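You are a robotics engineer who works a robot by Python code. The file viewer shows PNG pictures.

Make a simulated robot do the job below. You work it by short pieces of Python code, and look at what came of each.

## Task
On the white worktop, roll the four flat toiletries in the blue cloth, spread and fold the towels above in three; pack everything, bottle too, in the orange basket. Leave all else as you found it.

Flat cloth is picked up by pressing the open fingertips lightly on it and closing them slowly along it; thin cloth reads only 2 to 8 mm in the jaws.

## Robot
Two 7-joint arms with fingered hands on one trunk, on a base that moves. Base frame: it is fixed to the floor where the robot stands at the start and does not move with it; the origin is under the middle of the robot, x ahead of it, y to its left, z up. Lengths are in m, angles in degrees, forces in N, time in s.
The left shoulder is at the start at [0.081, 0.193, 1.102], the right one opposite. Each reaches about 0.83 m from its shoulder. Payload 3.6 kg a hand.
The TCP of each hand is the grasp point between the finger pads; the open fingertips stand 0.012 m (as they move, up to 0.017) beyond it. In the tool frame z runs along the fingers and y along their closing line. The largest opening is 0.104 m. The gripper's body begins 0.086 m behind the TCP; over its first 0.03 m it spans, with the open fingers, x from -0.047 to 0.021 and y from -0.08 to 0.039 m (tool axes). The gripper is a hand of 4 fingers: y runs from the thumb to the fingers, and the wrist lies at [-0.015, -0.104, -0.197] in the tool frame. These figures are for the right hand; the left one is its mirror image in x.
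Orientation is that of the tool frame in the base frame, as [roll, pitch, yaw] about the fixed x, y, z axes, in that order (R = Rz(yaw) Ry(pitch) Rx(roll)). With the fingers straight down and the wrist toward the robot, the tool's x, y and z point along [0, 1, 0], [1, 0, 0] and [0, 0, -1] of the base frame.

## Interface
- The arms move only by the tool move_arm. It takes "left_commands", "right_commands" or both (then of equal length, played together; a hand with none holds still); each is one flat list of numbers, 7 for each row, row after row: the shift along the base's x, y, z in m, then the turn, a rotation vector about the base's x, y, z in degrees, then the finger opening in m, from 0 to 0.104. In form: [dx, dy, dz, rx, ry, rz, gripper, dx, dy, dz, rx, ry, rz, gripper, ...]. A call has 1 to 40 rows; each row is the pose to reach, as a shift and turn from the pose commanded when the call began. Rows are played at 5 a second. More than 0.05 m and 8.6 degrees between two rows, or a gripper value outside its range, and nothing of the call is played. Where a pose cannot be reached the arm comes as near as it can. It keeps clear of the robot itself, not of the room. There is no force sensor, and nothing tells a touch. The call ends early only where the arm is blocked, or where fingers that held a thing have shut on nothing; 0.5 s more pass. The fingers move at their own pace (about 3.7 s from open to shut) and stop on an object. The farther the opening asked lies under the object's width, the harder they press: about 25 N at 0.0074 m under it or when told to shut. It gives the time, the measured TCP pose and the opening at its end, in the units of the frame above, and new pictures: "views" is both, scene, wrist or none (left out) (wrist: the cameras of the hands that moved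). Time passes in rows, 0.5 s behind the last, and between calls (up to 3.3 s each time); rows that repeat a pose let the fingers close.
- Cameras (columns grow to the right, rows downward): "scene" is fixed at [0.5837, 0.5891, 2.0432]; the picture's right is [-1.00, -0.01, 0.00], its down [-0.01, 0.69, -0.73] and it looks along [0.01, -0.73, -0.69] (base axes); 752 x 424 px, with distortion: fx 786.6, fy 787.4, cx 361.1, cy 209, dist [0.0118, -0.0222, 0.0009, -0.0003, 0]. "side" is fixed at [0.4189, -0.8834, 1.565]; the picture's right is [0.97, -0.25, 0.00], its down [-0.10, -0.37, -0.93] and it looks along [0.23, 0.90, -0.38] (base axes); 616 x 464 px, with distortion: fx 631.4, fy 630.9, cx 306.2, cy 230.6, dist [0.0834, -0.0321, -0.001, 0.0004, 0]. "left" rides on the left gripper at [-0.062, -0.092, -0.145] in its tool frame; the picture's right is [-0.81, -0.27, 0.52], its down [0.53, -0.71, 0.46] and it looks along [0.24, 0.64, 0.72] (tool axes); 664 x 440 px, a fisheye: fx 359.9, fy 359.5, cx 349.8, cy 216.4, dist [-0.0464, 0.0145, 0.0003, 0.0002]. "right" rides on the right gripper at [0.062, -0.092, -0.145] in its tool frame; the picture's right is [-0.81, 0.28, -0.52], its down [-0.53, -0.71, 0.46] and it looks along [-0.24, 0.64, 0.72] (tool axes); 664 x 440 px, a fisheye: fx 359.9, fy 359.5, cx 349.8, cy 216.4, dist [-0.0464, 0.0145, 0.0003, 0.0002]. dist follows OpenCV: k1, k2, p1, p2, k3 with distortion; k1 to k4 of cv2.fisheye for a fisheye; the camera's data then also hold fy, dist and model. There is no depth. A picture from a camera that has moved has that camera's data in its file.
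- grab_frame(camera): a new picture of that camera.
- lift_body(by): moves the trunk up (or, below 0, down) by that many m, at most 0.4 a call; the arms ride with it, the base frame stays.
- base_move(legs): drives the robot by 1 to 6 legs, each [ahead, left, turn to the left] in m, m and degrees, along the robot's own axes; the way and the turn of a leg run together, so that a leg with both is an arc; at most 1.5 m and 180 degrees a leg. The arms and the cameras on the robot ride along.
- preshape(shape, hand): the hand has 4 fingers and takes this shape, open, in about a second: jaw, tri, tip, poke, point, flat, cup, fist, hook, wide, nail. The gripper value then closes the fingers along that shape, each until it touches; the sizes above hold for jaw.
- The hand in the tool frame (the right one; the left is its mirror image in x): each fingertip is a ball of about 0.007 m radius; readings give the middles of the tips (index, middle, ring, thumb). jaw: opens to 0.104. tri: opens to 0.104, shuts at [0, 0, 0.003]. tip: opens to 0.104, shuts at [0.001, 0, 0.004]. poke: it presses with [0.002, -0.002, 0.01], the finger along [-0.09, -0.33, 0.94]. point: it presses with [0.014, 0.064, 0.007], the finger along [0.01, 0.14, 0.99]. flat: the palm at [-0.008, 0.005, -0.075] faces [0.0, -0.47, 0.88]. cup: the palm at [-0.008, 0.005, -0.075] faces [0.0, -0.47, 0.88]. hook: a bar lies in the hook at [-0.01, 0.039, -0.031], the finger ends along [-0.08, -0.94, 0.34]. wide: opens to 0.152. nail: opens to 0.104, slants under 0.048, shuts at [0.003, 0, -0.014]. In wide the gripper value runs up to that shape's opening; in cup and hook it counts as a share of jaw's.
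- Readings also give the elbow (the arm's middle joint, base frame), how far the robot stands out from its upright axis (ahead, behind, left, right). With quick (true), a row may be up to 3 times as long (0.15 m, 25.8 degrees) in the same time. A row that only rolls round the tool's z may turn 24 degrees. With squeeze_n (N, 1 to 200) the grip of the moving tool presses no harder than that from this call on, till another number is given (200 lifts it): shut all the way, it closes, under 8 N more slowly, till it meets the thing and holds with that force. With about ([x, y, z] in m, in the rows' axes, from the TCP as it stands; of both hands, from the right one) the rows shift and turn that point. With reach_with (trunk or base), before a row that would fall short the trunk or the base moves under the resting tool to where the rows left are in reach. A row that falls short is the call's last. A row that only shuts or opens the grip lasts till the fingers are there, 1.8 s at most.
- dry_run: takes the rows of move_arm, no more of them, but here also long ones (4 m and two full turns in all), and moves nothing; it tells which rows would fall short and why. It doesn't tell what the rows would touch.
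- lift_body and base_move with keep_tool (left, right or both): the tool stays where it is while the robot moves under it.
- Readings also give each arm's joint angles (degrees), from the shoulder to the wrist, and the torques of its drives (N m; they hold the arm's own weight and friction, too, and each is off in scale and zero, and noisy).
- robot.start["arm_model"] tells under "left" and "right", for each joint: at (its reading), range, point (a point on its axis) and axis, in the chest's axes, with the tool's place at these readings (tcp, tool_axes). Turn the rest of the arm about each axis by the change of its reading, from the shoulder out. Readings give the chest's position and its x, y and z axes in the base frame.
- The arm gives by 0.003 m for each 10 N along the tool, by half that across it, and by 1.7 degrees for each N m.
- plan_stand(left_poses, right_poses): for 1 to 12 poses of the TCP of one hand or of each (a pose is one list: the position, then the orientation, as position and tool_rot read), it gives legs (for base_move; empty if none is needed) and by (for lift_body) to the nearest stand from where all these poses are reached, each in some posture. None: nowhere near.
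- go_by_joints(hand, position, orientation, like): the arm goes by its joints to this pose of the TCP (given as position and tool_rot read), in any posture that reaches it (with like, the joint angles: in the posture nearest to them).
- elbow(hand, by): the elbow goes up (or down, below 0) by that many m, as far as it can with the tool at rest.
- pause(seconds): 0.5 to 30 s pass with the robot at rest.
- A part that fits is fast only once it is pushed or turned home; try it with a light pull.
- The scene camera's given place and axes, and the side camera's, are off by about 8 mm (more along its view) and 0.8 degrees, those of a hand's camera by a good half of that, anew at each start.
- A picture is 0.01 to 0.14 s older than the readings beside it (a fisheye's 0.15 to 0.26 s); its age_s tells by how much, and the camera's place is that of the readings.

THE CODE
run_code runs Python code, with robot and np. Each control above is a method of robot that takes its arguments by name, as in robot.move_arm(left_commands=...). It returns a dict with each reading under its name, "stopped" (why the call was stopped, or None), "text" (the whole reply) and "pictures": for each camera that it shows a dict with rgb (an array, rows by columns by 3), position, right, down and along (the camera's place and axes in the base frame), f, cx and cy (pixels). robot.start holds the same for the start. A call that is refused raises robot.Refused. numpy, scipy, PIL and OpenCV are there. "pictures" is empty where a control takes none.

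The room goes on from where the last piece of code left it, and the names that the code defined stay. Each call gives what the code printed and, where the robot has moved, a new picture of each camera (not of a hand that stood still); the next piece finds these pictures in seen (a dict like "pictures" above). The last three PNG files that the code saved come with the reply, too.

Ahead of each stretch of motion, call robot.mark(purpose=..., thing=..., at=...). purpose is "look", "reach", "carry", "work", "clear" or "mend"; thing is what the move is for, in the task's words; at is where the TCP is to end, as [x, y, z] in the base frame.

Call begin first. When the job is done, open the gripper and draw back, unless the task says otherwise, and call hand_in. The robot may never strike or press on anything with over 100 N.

Request:
begin()

```text
The code runs in /workdir/runs/start0.
time: 0.0
left_position: [0.42, 0.0103, 1.3026]
left_tool_rot: [-179.9, 0.0, 90.0]
left_opening: 0.1038
left_shape: jaw
left_fingertips: [[-0.0058, 0.058, 0.0026], [0.0108, 0.0593, 0.0044], [0.0278, 0.0597, 0.0002], [0.0003, -0.0582, 0.0022]]
left_joint angles: [167.2, 16.5, -67.7, 82.1, 94.6, -115.2, 68.1]
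left_joint torques: [12.31, 2.18, 4.4, -3.24, -0.36, 0.44, 0.07]
left_elbow: [0.292, 0.255, 1.326]
right_position: [0.3346, -0.3508, 1.2813]
right_tool_rot: [180.0, 0.0, 90.0]
right_opening: 0.1038
right_shape: jaw
right_fingertips: [[0.005, 0.0575, 0.0024], [-0.0114, 0.0589, 0.0041], [-0.0278, 0.0587, -0.0002], [-0.0001, -0.0591, 0.0012]]
right_joint angles: [50.1, 119.0, 36.6, 97.4, -60.6, 99.4, -156.0]
right_joint torques: [2.06, 10.51, 3.73, -2.3, -0.33, -0.72, -0.05]
right_elbow: [0.053, -0.457, 1.268]
trunk travel left (down, up): [-0.334, 0.202]
robot x, y, heading: [-0.0014, 0.0005, 0.3]
stands out: [0.5, 0.28, 0.33, 0.53]
chest position: [0.0645, -0.0, 1.1132]
chest axes: [[0.8433, 0.0, -0.5374], [0.0, 1.0, 0.0], [0.5374, 0.0, 0.8433]]
at 0 s; pictures: scene, right, left, side
```

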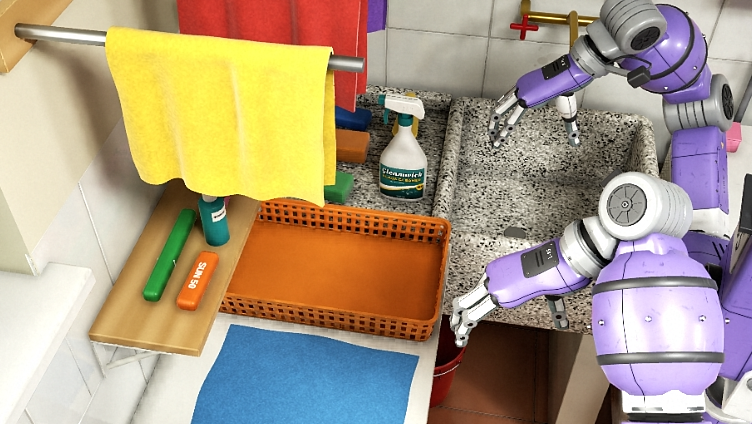

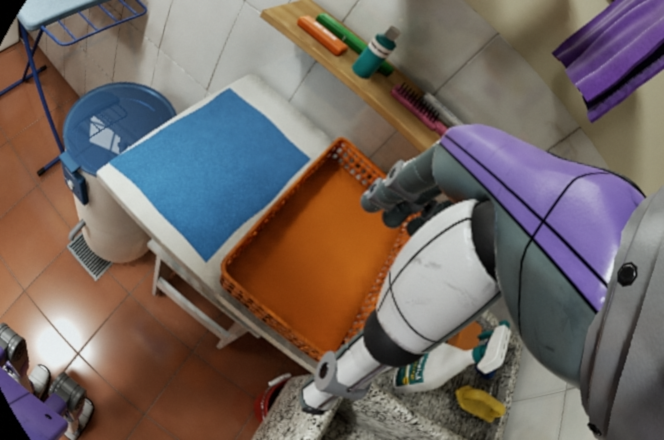

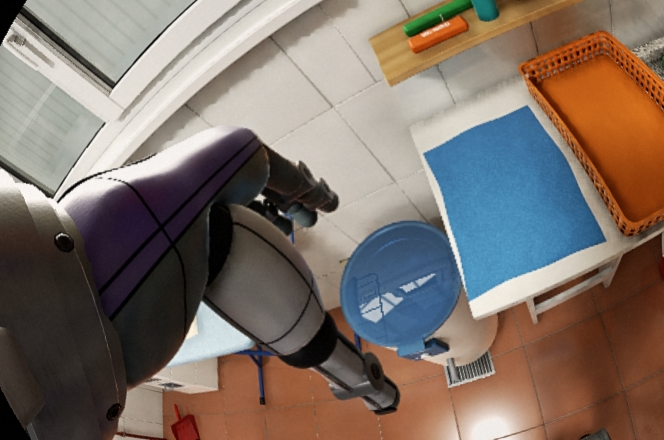

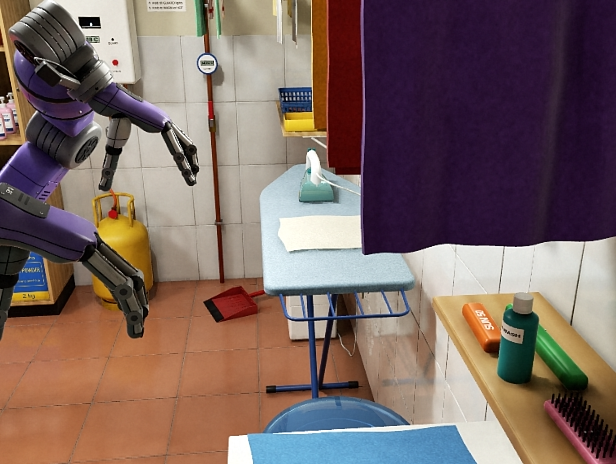

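```python
import numpy as np, cv2, json
from PIL import Image
S=robot.start
print(S.keys())
for k,p in S['pictures'].items():
    print(k,{a:(b if a!='rgb' else b.shape) for a,b in p.items()})
print(json.dumps(S['arm_model']))
def up(p,name,s=2,box=None):
    im=Image.fromarray(p['rgb'] if isinstance(p,dict) else p)
    if box: im=im.crop(box)
    im=im.resize((int(im.width*s),int(im.height*s)),Image.LANCZOS); im.save(name)
up(S['pictures']['scene'],'a.png',2.4); up(S['pictures']['right'],'b.png',2.4); up(S['pictures']['side'],'c.png',2.4)
```

```text
dict_keys(['stopped', 'text', 'time', 'left_position', 'left_tool_rot', 'left_opening', 'left_shape', 'left_fingertips', 'left_joint angles', 'left_joint torques', 'left_elbow', 'right_position', 'right_tool_rot', 'right_opening', 'right_shape', 'right_fingertips', 'right_joint angles', 'right_joint torques', 'right_elbow', 'trunk travel left (down, up)', 'robot x, y, heading', 'stands out', 'chest position', 'chest axes', 'pictures', 'arm_model'])
scene {'position': array([0.5837, 0.5891, 2.0432]), 'right': array([-0.9999, -0.0112,  0.    ]), 'down': array([-0.0077,  0.6855, -0.728 ]), 'along': array([ 0.0082, -0.7279, -0.6856]), 'f': 786.6, 'cx': 361.1, 'cy': 209.0, 'fy': 787.4, 'dist': array([ 0.0118, -0.0222,  0.0009, -0.0003,  0.    ]), 'model': 'radial', 'age_s': 0.084, 'rgb': (424, 752, 3)}
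right {'position': array([ 0.2441, -0.2876,  1.4258]), 'right': array([ 0.2757, -0.8099,  0.5176]), 'down': array([-0.7128, -0.5335, -0.4553]), 'along': array([ 0.645 , -0.2434, -0.7243]), 'f': 359.9, 'cx': 349.8, 'cy': 216.4, 'fy': 359.5, 'dist': array([-0.0464,  0.0145,  0.0003,  0.0002]), 'model': 'fisheye', 'age_s': 0.189, 'rgb': (440, 664, 3)}
left {'position': array([ 0.3292, -0.052 ,  1.449 ]), 'right': array([-0.2747, -0.8111, -0.5165]), 'down': array([-0.7143,  0.5318, -0.455 ]), 'along': array([ 0.6437,  0.2439, -0.7254]), 'f': 359.9, 'cx': 349.8, 'cy': 216.4, 'fy': 359.5, 'dist': array([-0.0464,  0.0145,  0.0003,  0.0002]), 'model': 'fisheye', 'age_s': 0.167, 'rgb': (440, 664, 3)}
side {'position': array([ 0.4189, -0.8834,  1.565 ]), 'right': array([ 0.9681, -0.2508,  0.    ]), 'down': array([-0.095 , -0.3667, -0.9255]), 'along': array([ 0.2321,  0.8959, -0.3788]), 'f': 631.4, 'cx': 306.2, 'cy': 230.6, 'fy': 630.9, 'dist': array([ 0.0834, -0.0321, -0.001 ,  0.0004,  0.    ]), 'model': 'radial', 'age_s': 0.091, 'rgb': (464, 616, 3)}
{"left": {"at": [167.2, 16.5, -67.71, 82.12, 94.56, -115.18, 68.11], "range": [[-66.0, 170.0], [-23.0, 147.0], [-147.0, 147.0], [2.0, 144.0], [-164.0, 164.0], [-115.0, 115.0], [-172.0, 172.0]], "point": [[0.02, 0.1246, 0.0], [0.02, 0.1926, 0.0], [0.0399, 0.2192, 0.0875], [0.0772, 0.2553, 0.3016], [0.0588, 0.1897, 0.3702], [0.0041, 0.0252, 0.4613], [0.0555, 0.0252, 0.442]], "axis": [[0.0, -1.0, 0.0], [-0.9751, 0.0, 0.2216], [-0.2125, -0.284, -0.935], [0.9261, -0.3637, -0.1], [0.2796, 0.8398, -0.4653], [-0.326, -0.3728, -0.8688], [-0.9362, -0.0003, 0.3514]], "slides": [false, false, false, false, false, false, false], "tcp": [0.198, 0.0103, 0.3508], "tool_axes": [[-0.0002, 1.0, 0.0002], [0.8441, 0.0001, 0.5362], [0.5362, 0.0003, -0.8441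]]}, "right": {"at": [50.15, 119.04, 36.58, 97.44, -60.64, 99.44, -156.04], "range": [[-66.0, 170.0], [-23.0, 147.0], [-147.0, 147.0], [2.0, 144.0], [-164.0, 164.0], [-115.0, 115.0], [-172.0, 172.0]], "point": [[0.02, -0.1246, 0.0], [0.02, -0.1926, 0.0], [-0.0149, -0.2744, 0.0291], [-0.0929, -0.457, 0.1248], [-0.0883, -0.4443, 0.2205], [-0.0566, -0.3659, 0.3971], [-0.0051, -0.3659, 0.3779]], "axis": [[0.0, -1.0, 0.0], [-0.6408, 0.0, -0.7677], [-0.3727, -0.8743, 0.3111], [-0.9209, 0.3898, -0.0076], [0.1619, 0.4, 0.9021], [-0.1425, 0.914, -0.3798], [0.9367, 0.0005, -0.3502]], "slides": [false, false, false, false, false, false, false], "tcp": [0.1374, -0.3508, 0.2869], "tool_axes": [[-0.0003, 1.0, 0.0006], [0.8434, -0.0001, 0.5373], [0.5373, 0.0007, -0.8434]]}}
at 0 s; pictures: a.png, b.png, c.png
```

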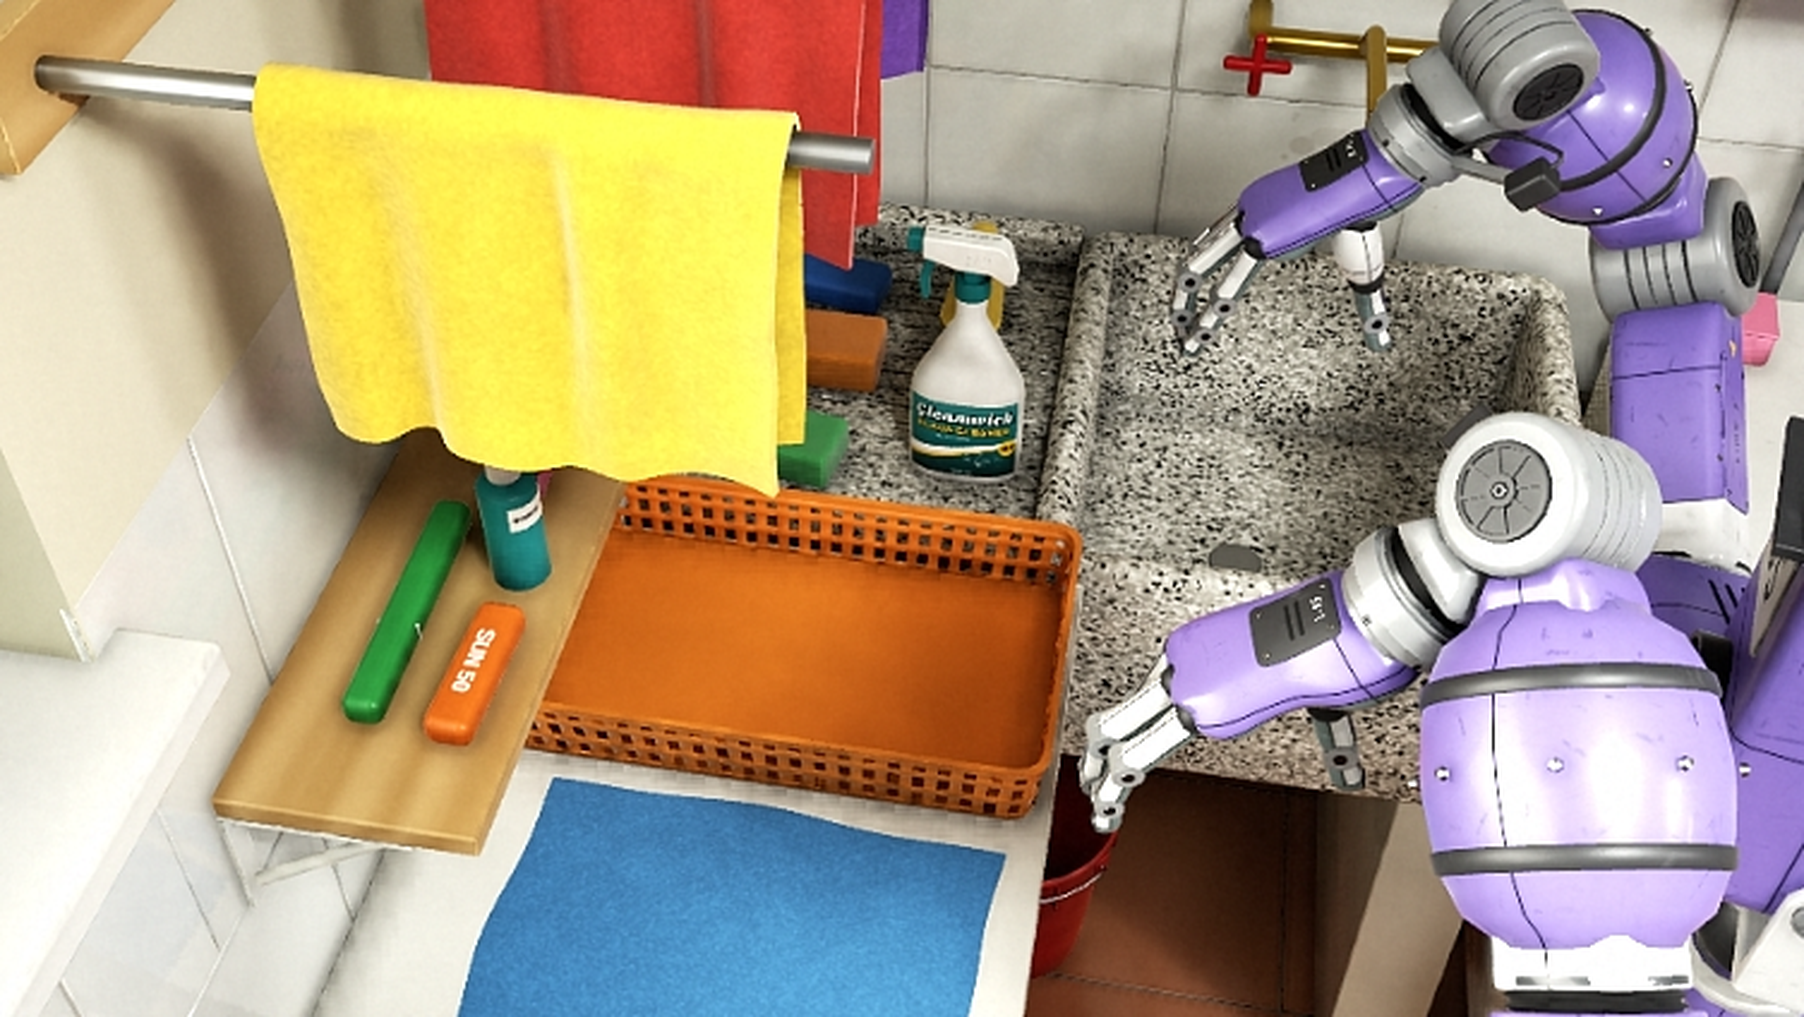

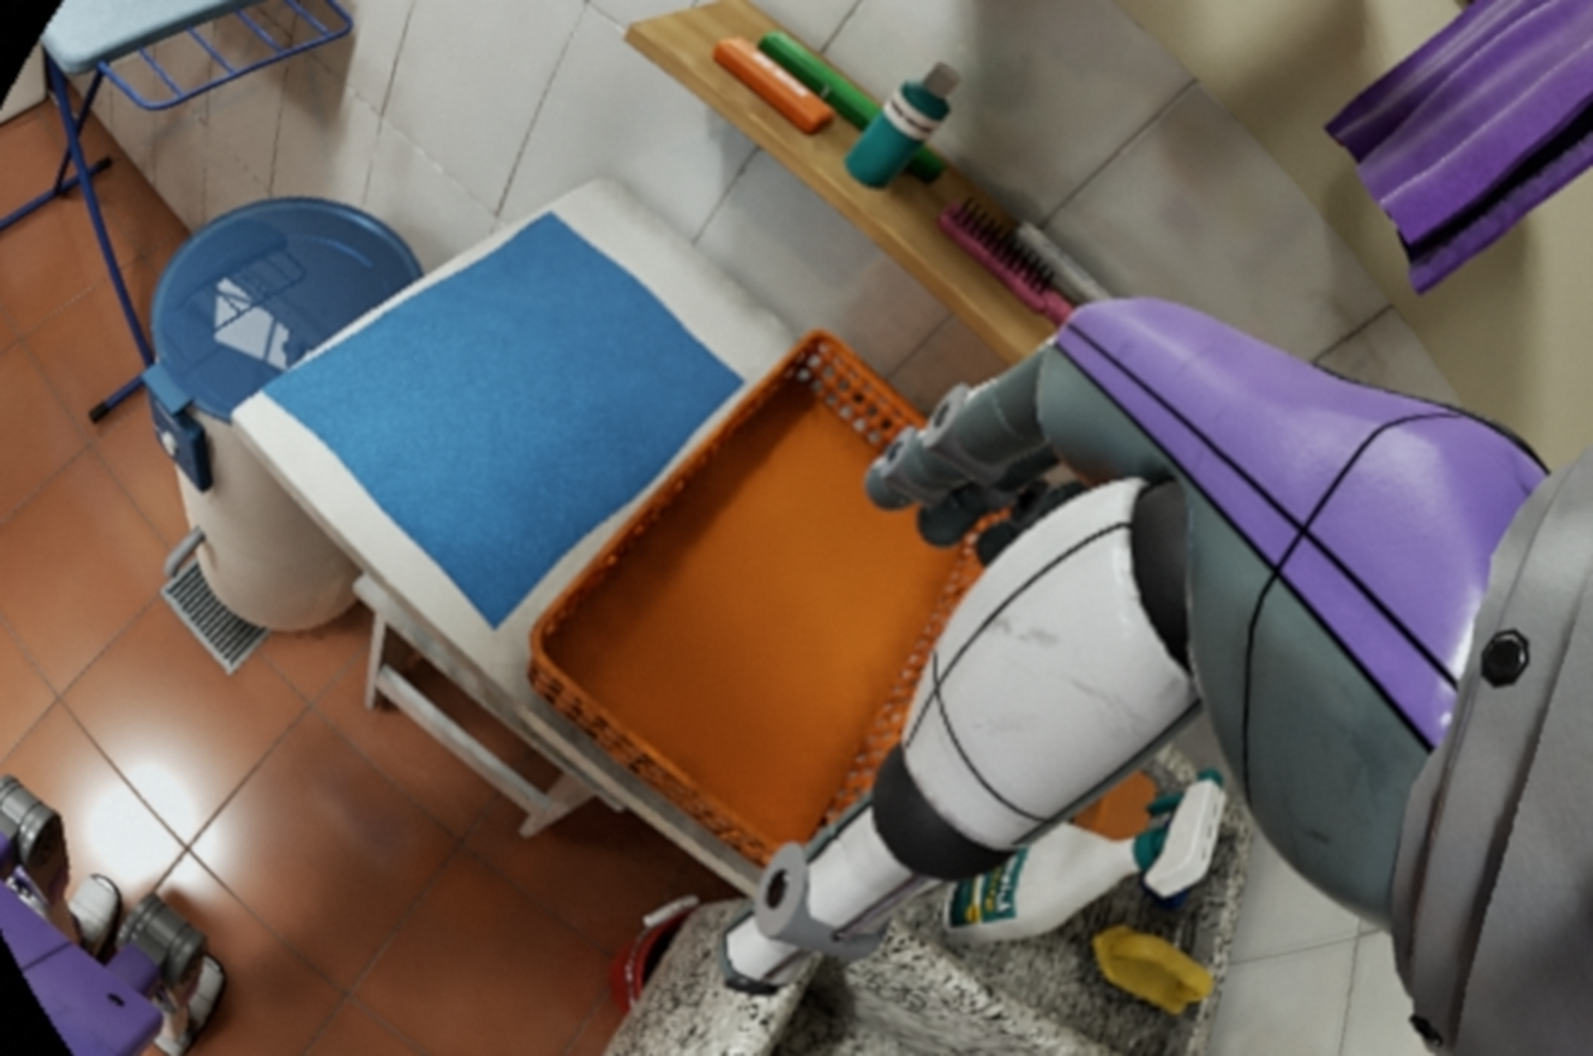

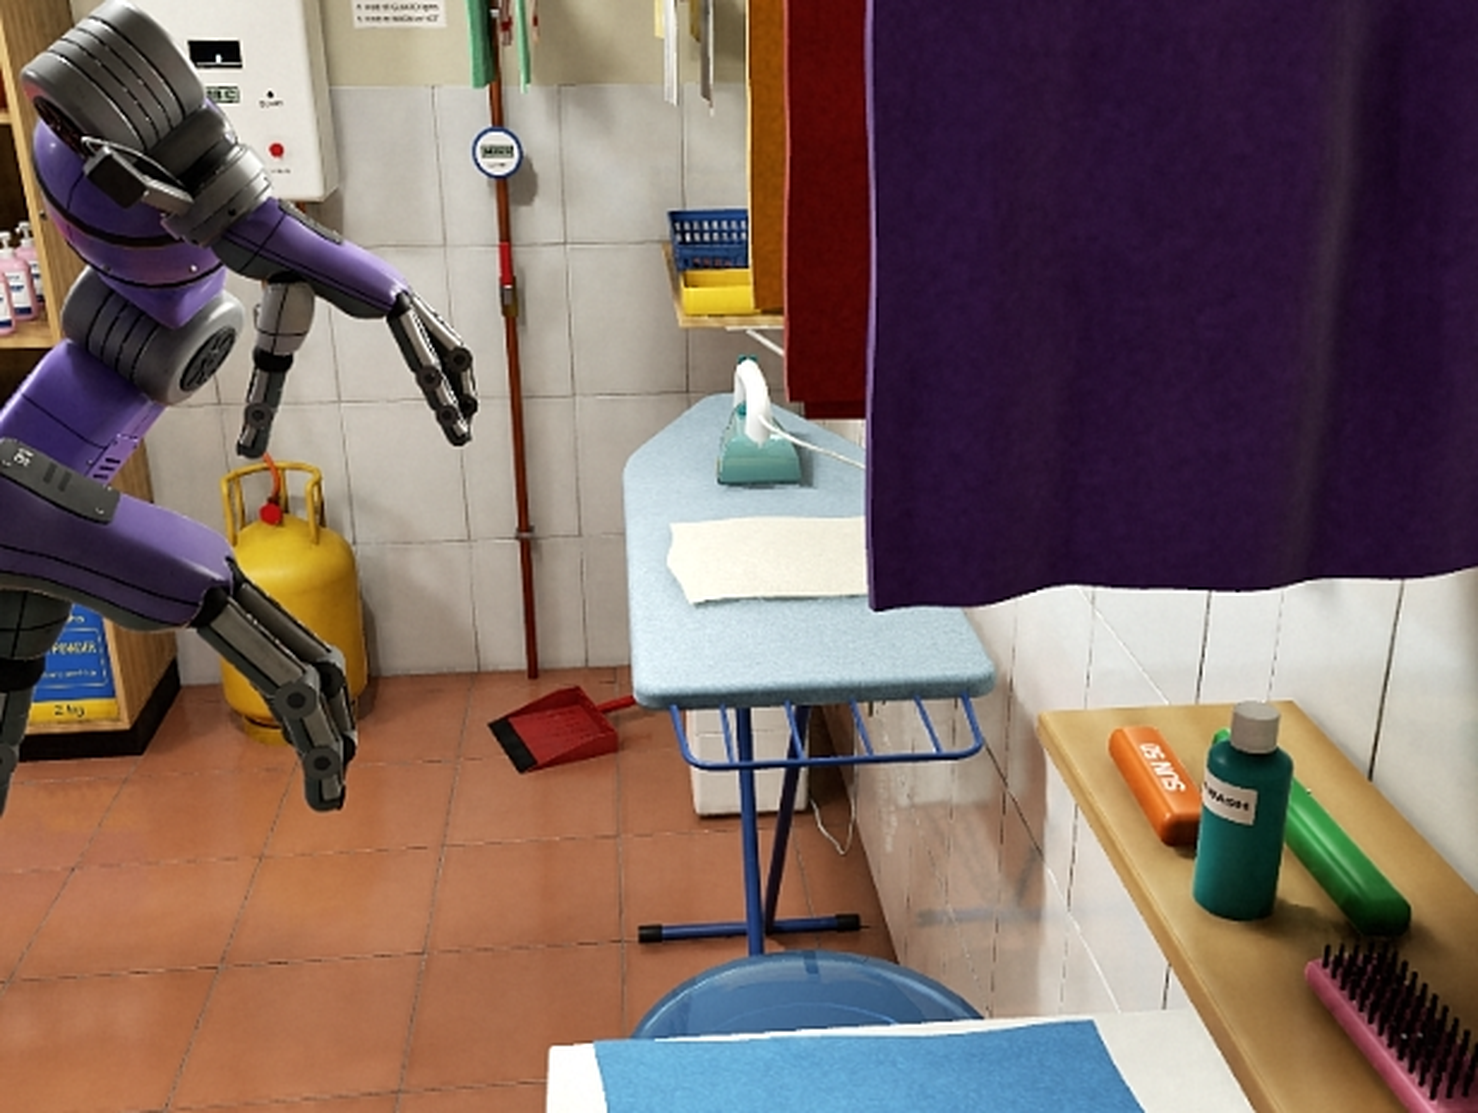

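```python
from scipy.spatial.transform import Rotation as Rot
from scipy.optimize import least_squares
np.set_printoptions(precision=4,suppress=True)
def K(p): return np.array([[p['f'],0,p['cx']],[0,p['fy'],p['cy']],[0,0,1.]])
def Rc(p): return np.array([p['right'],p['down'],p['along']]).T
def ray(p,uv):
    a=np.array(uv,float).reshape(1,1,2)
    if p['model']=='fisheye':
        x=(a[0,0,0]-p['cx'])/p['f']; y=(a[0,0,1]-p['cy'])/p['fy']; td=np.hypot(x,y); th=td; k=p['dist']
        for i in range(20):
            th=td/(1+k[0]*th**2+k[1]*th**4+k[2]*th**6+k[3]*th**8)
        d=np.array([np.sin(th)*x/max(td,1e-9),np.sin(th)*y/max(td,1e-9),np.cos(th)])
    else:
        n=cv2.undistortPoints(a,K(p),np.array(p['dist']))[0,0]; d=np.array([n[0],n[1],1.])
    d=Rc(p)@d; return np.array(p['position']),d/np.linalg.norm(d)
def proj(p,X):
    X=np.atleast_2d(np.array(X,float)); c=(X-np.array(p['position']))@Rc(p)
    if p['model']=='fisheye':
        r=np.hypot(c[:,0],c[:,1]); th=np.arctan2(r,c[:,2]); k=p['dist']
        td=th*(1+k[0]*th**2+k[1]*th**4+k[2]*th**6+k[3]*th**8)
        return np.c_[p['cx']+p['f']*td*c[:,0]/r,p['cy']+p['fy']*td*c[:,1]/r]
    return cv2.projectPoints(c.reshape(-1,1,3),np.zeros(3),np.zeros(3),K(p),np.array(p['dist']))[0].reshape(-1,2)
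def onz(p,uv,z,ax=2):
    o,d=ray(p,uv); return o+d*(z-o[ax])/d[ax]
def tri(*obs):
    A=np.zeros((3,3));b=np.zeros(3);rs=[]
    for p,uv in obs:
        o,d=ray(p,uv);M=np.eye(3)-np.outer(d,d);A+=M;b+=M@o;rs.append((o,M))
    X=np.linalg.solve(A,b); return X,np.array([np.linalg.norm(M@(X-o)) for o,M in rs])
P0=S['pictures']; sc,ri,le,si=P0['scene'],P0['right'],P0['left'],P0['side']
up(le,'a.png',2.4)
q=lambda u,v:((u+.5)/2.4-.5,(v+.5)/2.4-.5)
print('cloth FR',tri((sc,q(553,778)),(ri,q(745,381)),(le,(527,105))))
print('cloth NR',tri((sc,q(1006,855)),(ri,q(495,628)),(le,(607,242))))
print('cloth FL',tri((si,q(1093,1020)),(ri,q(550,211)),(le,(423,154))))
print('cloth NL',tri((si,q(594,1042)),(ri,q(262,388)),(le,(470,303))))
print('shelf NL top',tri((sc,q(478,840)),(si,q(1038,713)),(ri,q(632,24)),(le,(370,39))))
print('shelf FL top',tri((sc,q(215,800)),(si,q(1292,701))))
print('bottle cap',tri((si,q(1256,709)),(ri,q(948,70))))
print('table NL',tri((si,q(549,1046)),(ri,q(234,410)),(le,(475,318))))
```

```text
cloth FR (array([ 0.8413, -0.34  ,  0.856 ]), array([0.0078, 0.0062, 0.0073]))
cloth NR (array([ 0.4873, -0.2671,  0.8638]), array([0.0054, 0.0035, 0.0073]))
cloth FL (array([ 0.9043, -0.0716,  0.8334]), array([0.0089, 0.0025, 0.0072]))
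cloth NL (array([0.5482, 0.0028, 0.8257]), array([0.0076, 0.0071, 0.0006]))
shelf NL top (array([ 0.8276, -0.0992,  1.135 ]), array([0.0141, 0.0299, 0.0195, 0.0575]))
shelf FL top (array([ 0.989 , -0.1274,  1.1079]), array([0.0059, 0.0059]))
bottle cap (array([ 0.8268, -0.3119,  1.2193]), array([0.0033, 0.0033]))
table NL (array([0.517 , 0.0072, 0.826 ]), array([0.0084, 0.0074, 0.0011]))
at 0 s; pictures: a.png
```

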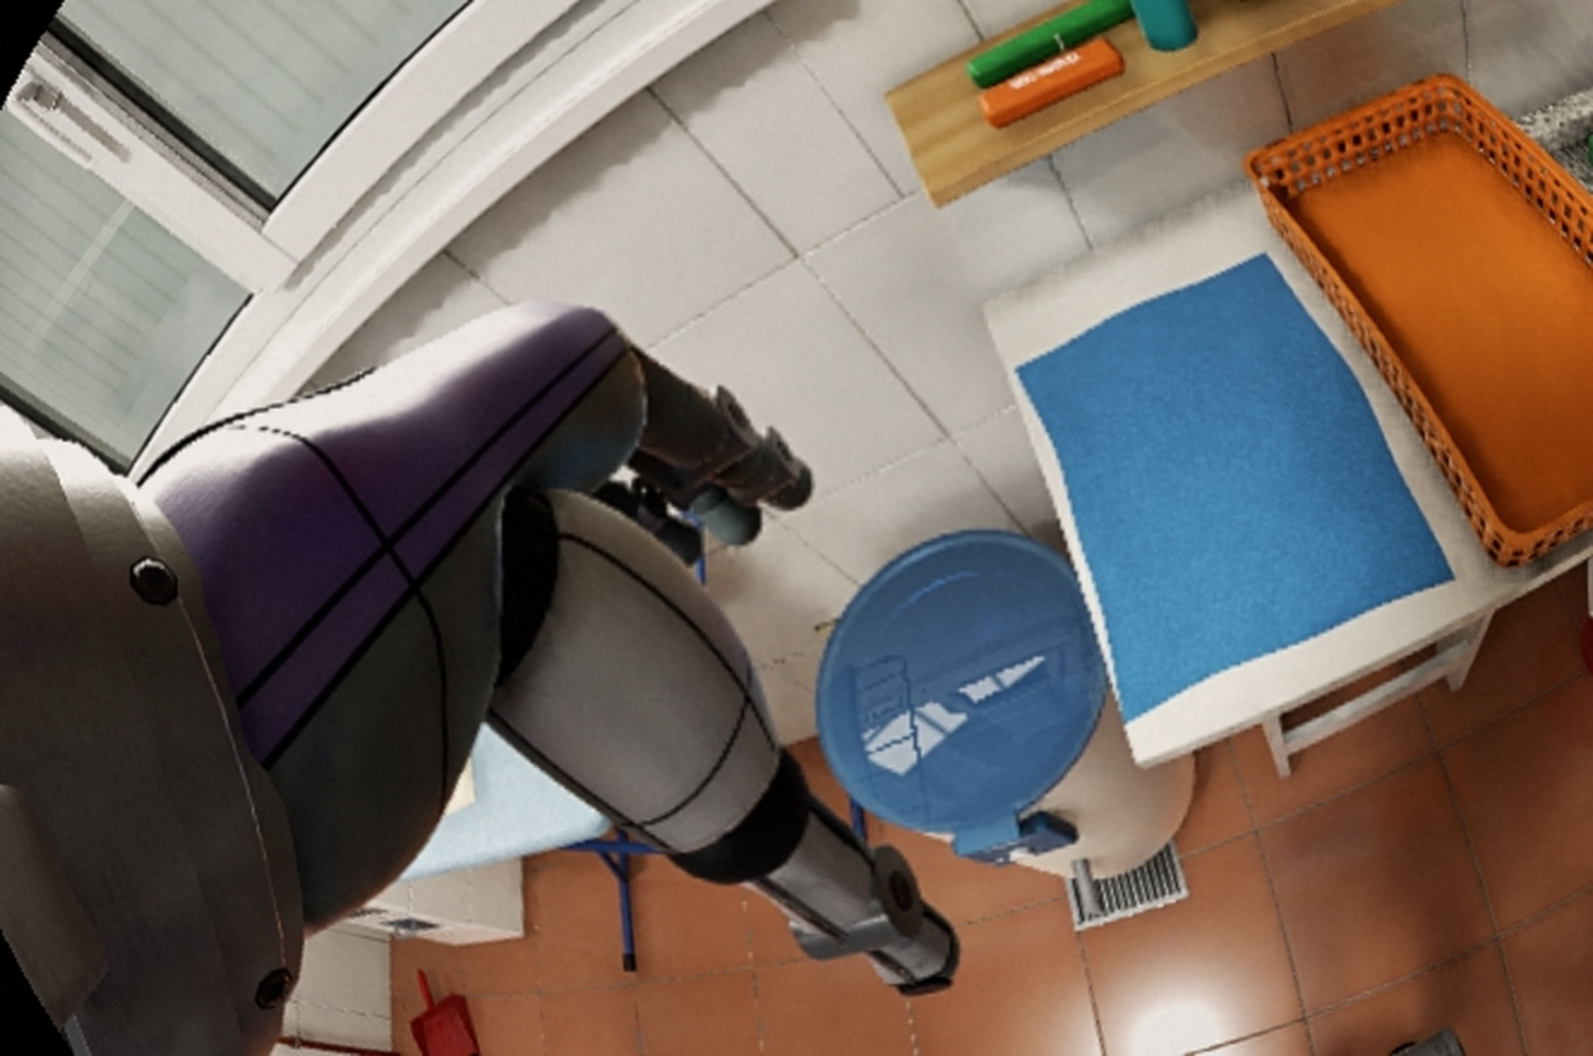

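```python
from PIL import ImageDraw
def crop(p,box,s=6,pts=None,step=10,gam=1.0):
    rgb=p['rgb'] if isinstance(p,dict) else p
    if gam!=1: rgb=(255*(rgb/255.)**gam).astype(np.uint8)
    im=Image.fromarray(rgb).crop(box); im=im.resize((int(im.width*s),int(im.height*s)),Image.BICUBIC)
    d=ImageDraw.Draw(im)
    for u in range((box[0]//step+1)*step,box[2],step):
        x=(u-box[0]+.5)*s; d.line([x,0,x,6],fill=(255,0,0)); 
        if u%(2*step)==0: d.text((x-8,7),str(u),fill=(255,0,0))
    for v in range((box[1]//step+1)*step,box[3],step):
        y=(v-box[1]+.5)*s; d.line([0,y,6,y],fill=(255,0,0)); 
        if v%(2*step)==0: d.text((8,y-5),str(v),fill=(255,0,0))
    if pts is not None:
        for u,v in pts:
            x=(u-box[0]+.5)*s;y=(v-box[1]+.5)*s; d.ellipse([x-3,y-3,x+3,y+3],outline=(0,255,0),fill=(255,0,0))
    return im
def mosaic(ims,name,cols=2):
    rows=[ims[i:i+cols] for i in range(0,len(ims),cols)]
    W=max(sum(i.width+4 for i in r) for r in rows);H=sum(max(i.height for i in r)+4 for r in rows)
    o=Image.new('RGB',(W,H));y=0
    for r in rows:
        x=0
        for i in r: o.paste(i,(x,y));x+=i.width+4
        y+=max(i.height for i in r)+4
    o.save(name)
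def RT(rpy): return Rot.from_euler('xyz',rpy,degrees=True).as_matrix()
def tips(st,h): return np.array(st[h+'_position'])+np.array(st[h+'_fingertips'])@RT(st[h+'_tool_rot']).T
T=np.r_[tips(S,'left'),tips(S,'right')]
for c in (sc,si,le,ri): print(proj(c,T).round(1).tolist())
mosaic([crop(sc,(440,270,590,360),6,proj(sc,T)),crop(sc,(470,80,620,170),6,proj(sc,T)),crop(si,(80,120,230,210),6,proj(si,T),gam=.7),crop(si,(0,260,170,350),5.3,proj(si,T),gam=.7)],'a.png')
mosaic([crop(le,(240,140,420,440),4,proj(le,T),gam=.6),crop(ri,(270,140,450,440),4,proj(ri,T),gam=.6)],'b.png')
```

```text
[[455.6, 328.1], [455.5, 340.3], [456.6, 350.0], [554.7, 332.9], [493.2, 154.7], [491.0, 148.8], [490.3, 140.0], [569.2, 152.5]]
[[190.9, 170.8], [190.9, 168.7], [190.0, 162.8], [105.8, 174.9], [131.2, 306.9], [133.0, 317.1], [132.4, 322.0], [-11.4, 326.0]]
[[333.8, 202.6], [313.6, 216.9], [288.8, 227.7], [388.1, 391.5], [769.5, 48.4], [773.6, 42.3], [780.4, 31.8], [884.5, 148.6]]
[[89.6, -74.2], [81.2, -76.3], [73.4, -83.5], [-22.4, -35.9], [369.6, 203.8], [389.6, 218.0], [413.8, 229.0], [314.2, 394.7]]
at 0 s; pictures: a.png, b.png
```

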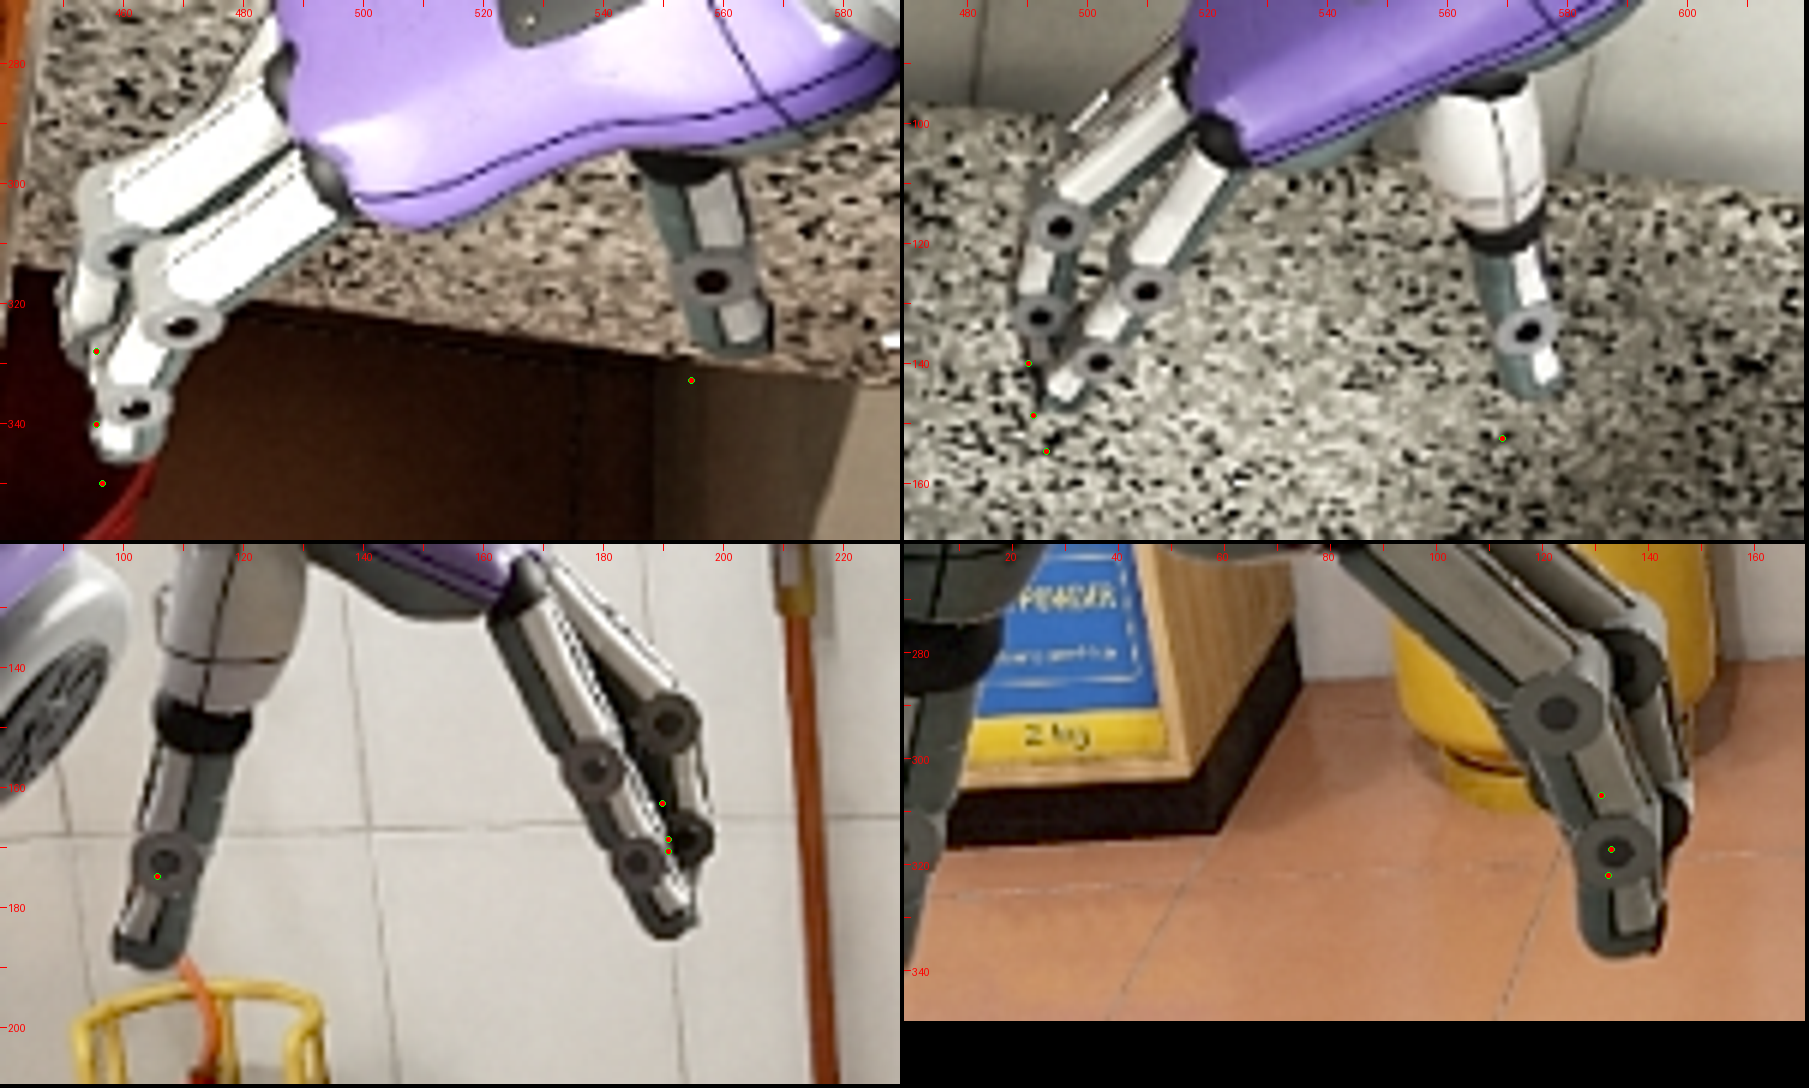

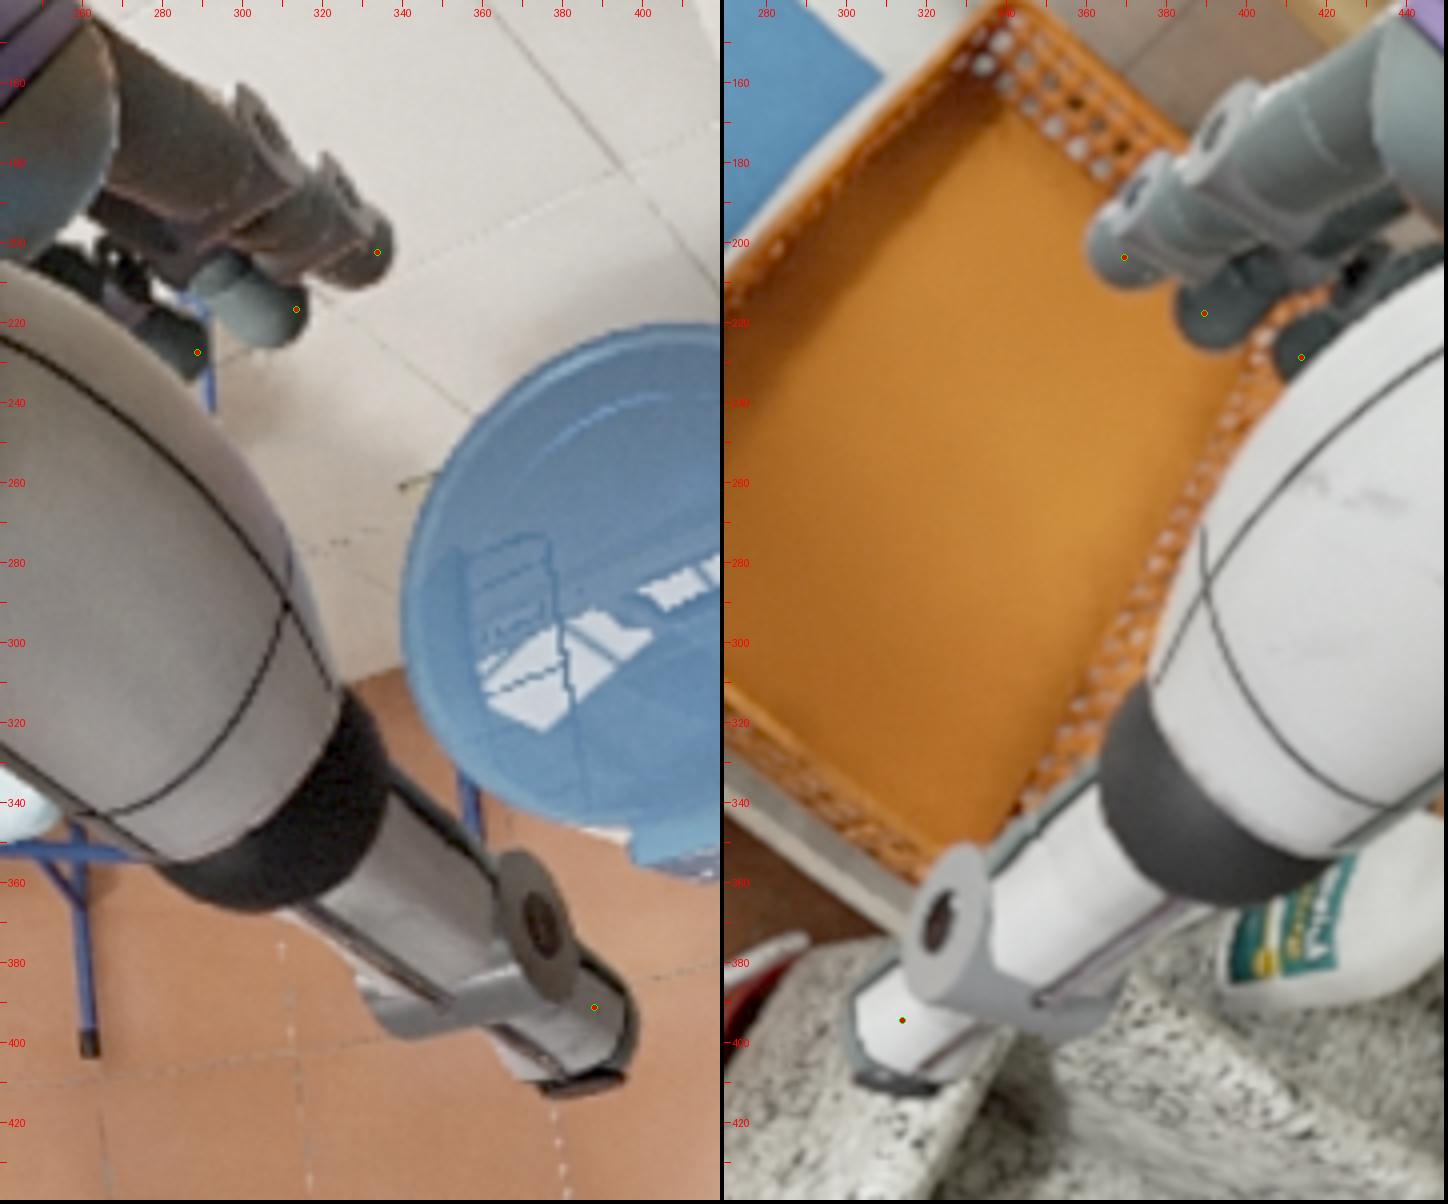

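```python
mosaic([crop(sc,(80,170,280,370),4.5),crop(sc,(180,180,480,424),3)],'a.png')
mosaic([crop(si,(420,280,616,464),4.5),crop(si,(220,400,500,464),3),crop(ri,(250,0,480,150),4),crop(le,(360,0,600,130),3.6)],'b.png')
mosaic([crop(ri,(85,60,365,300),3.2),crop(le,(400,20,664,330),3.2)],'c.png')
```

```text
at 0 s; pictures: a.png, b.png, c.png
```

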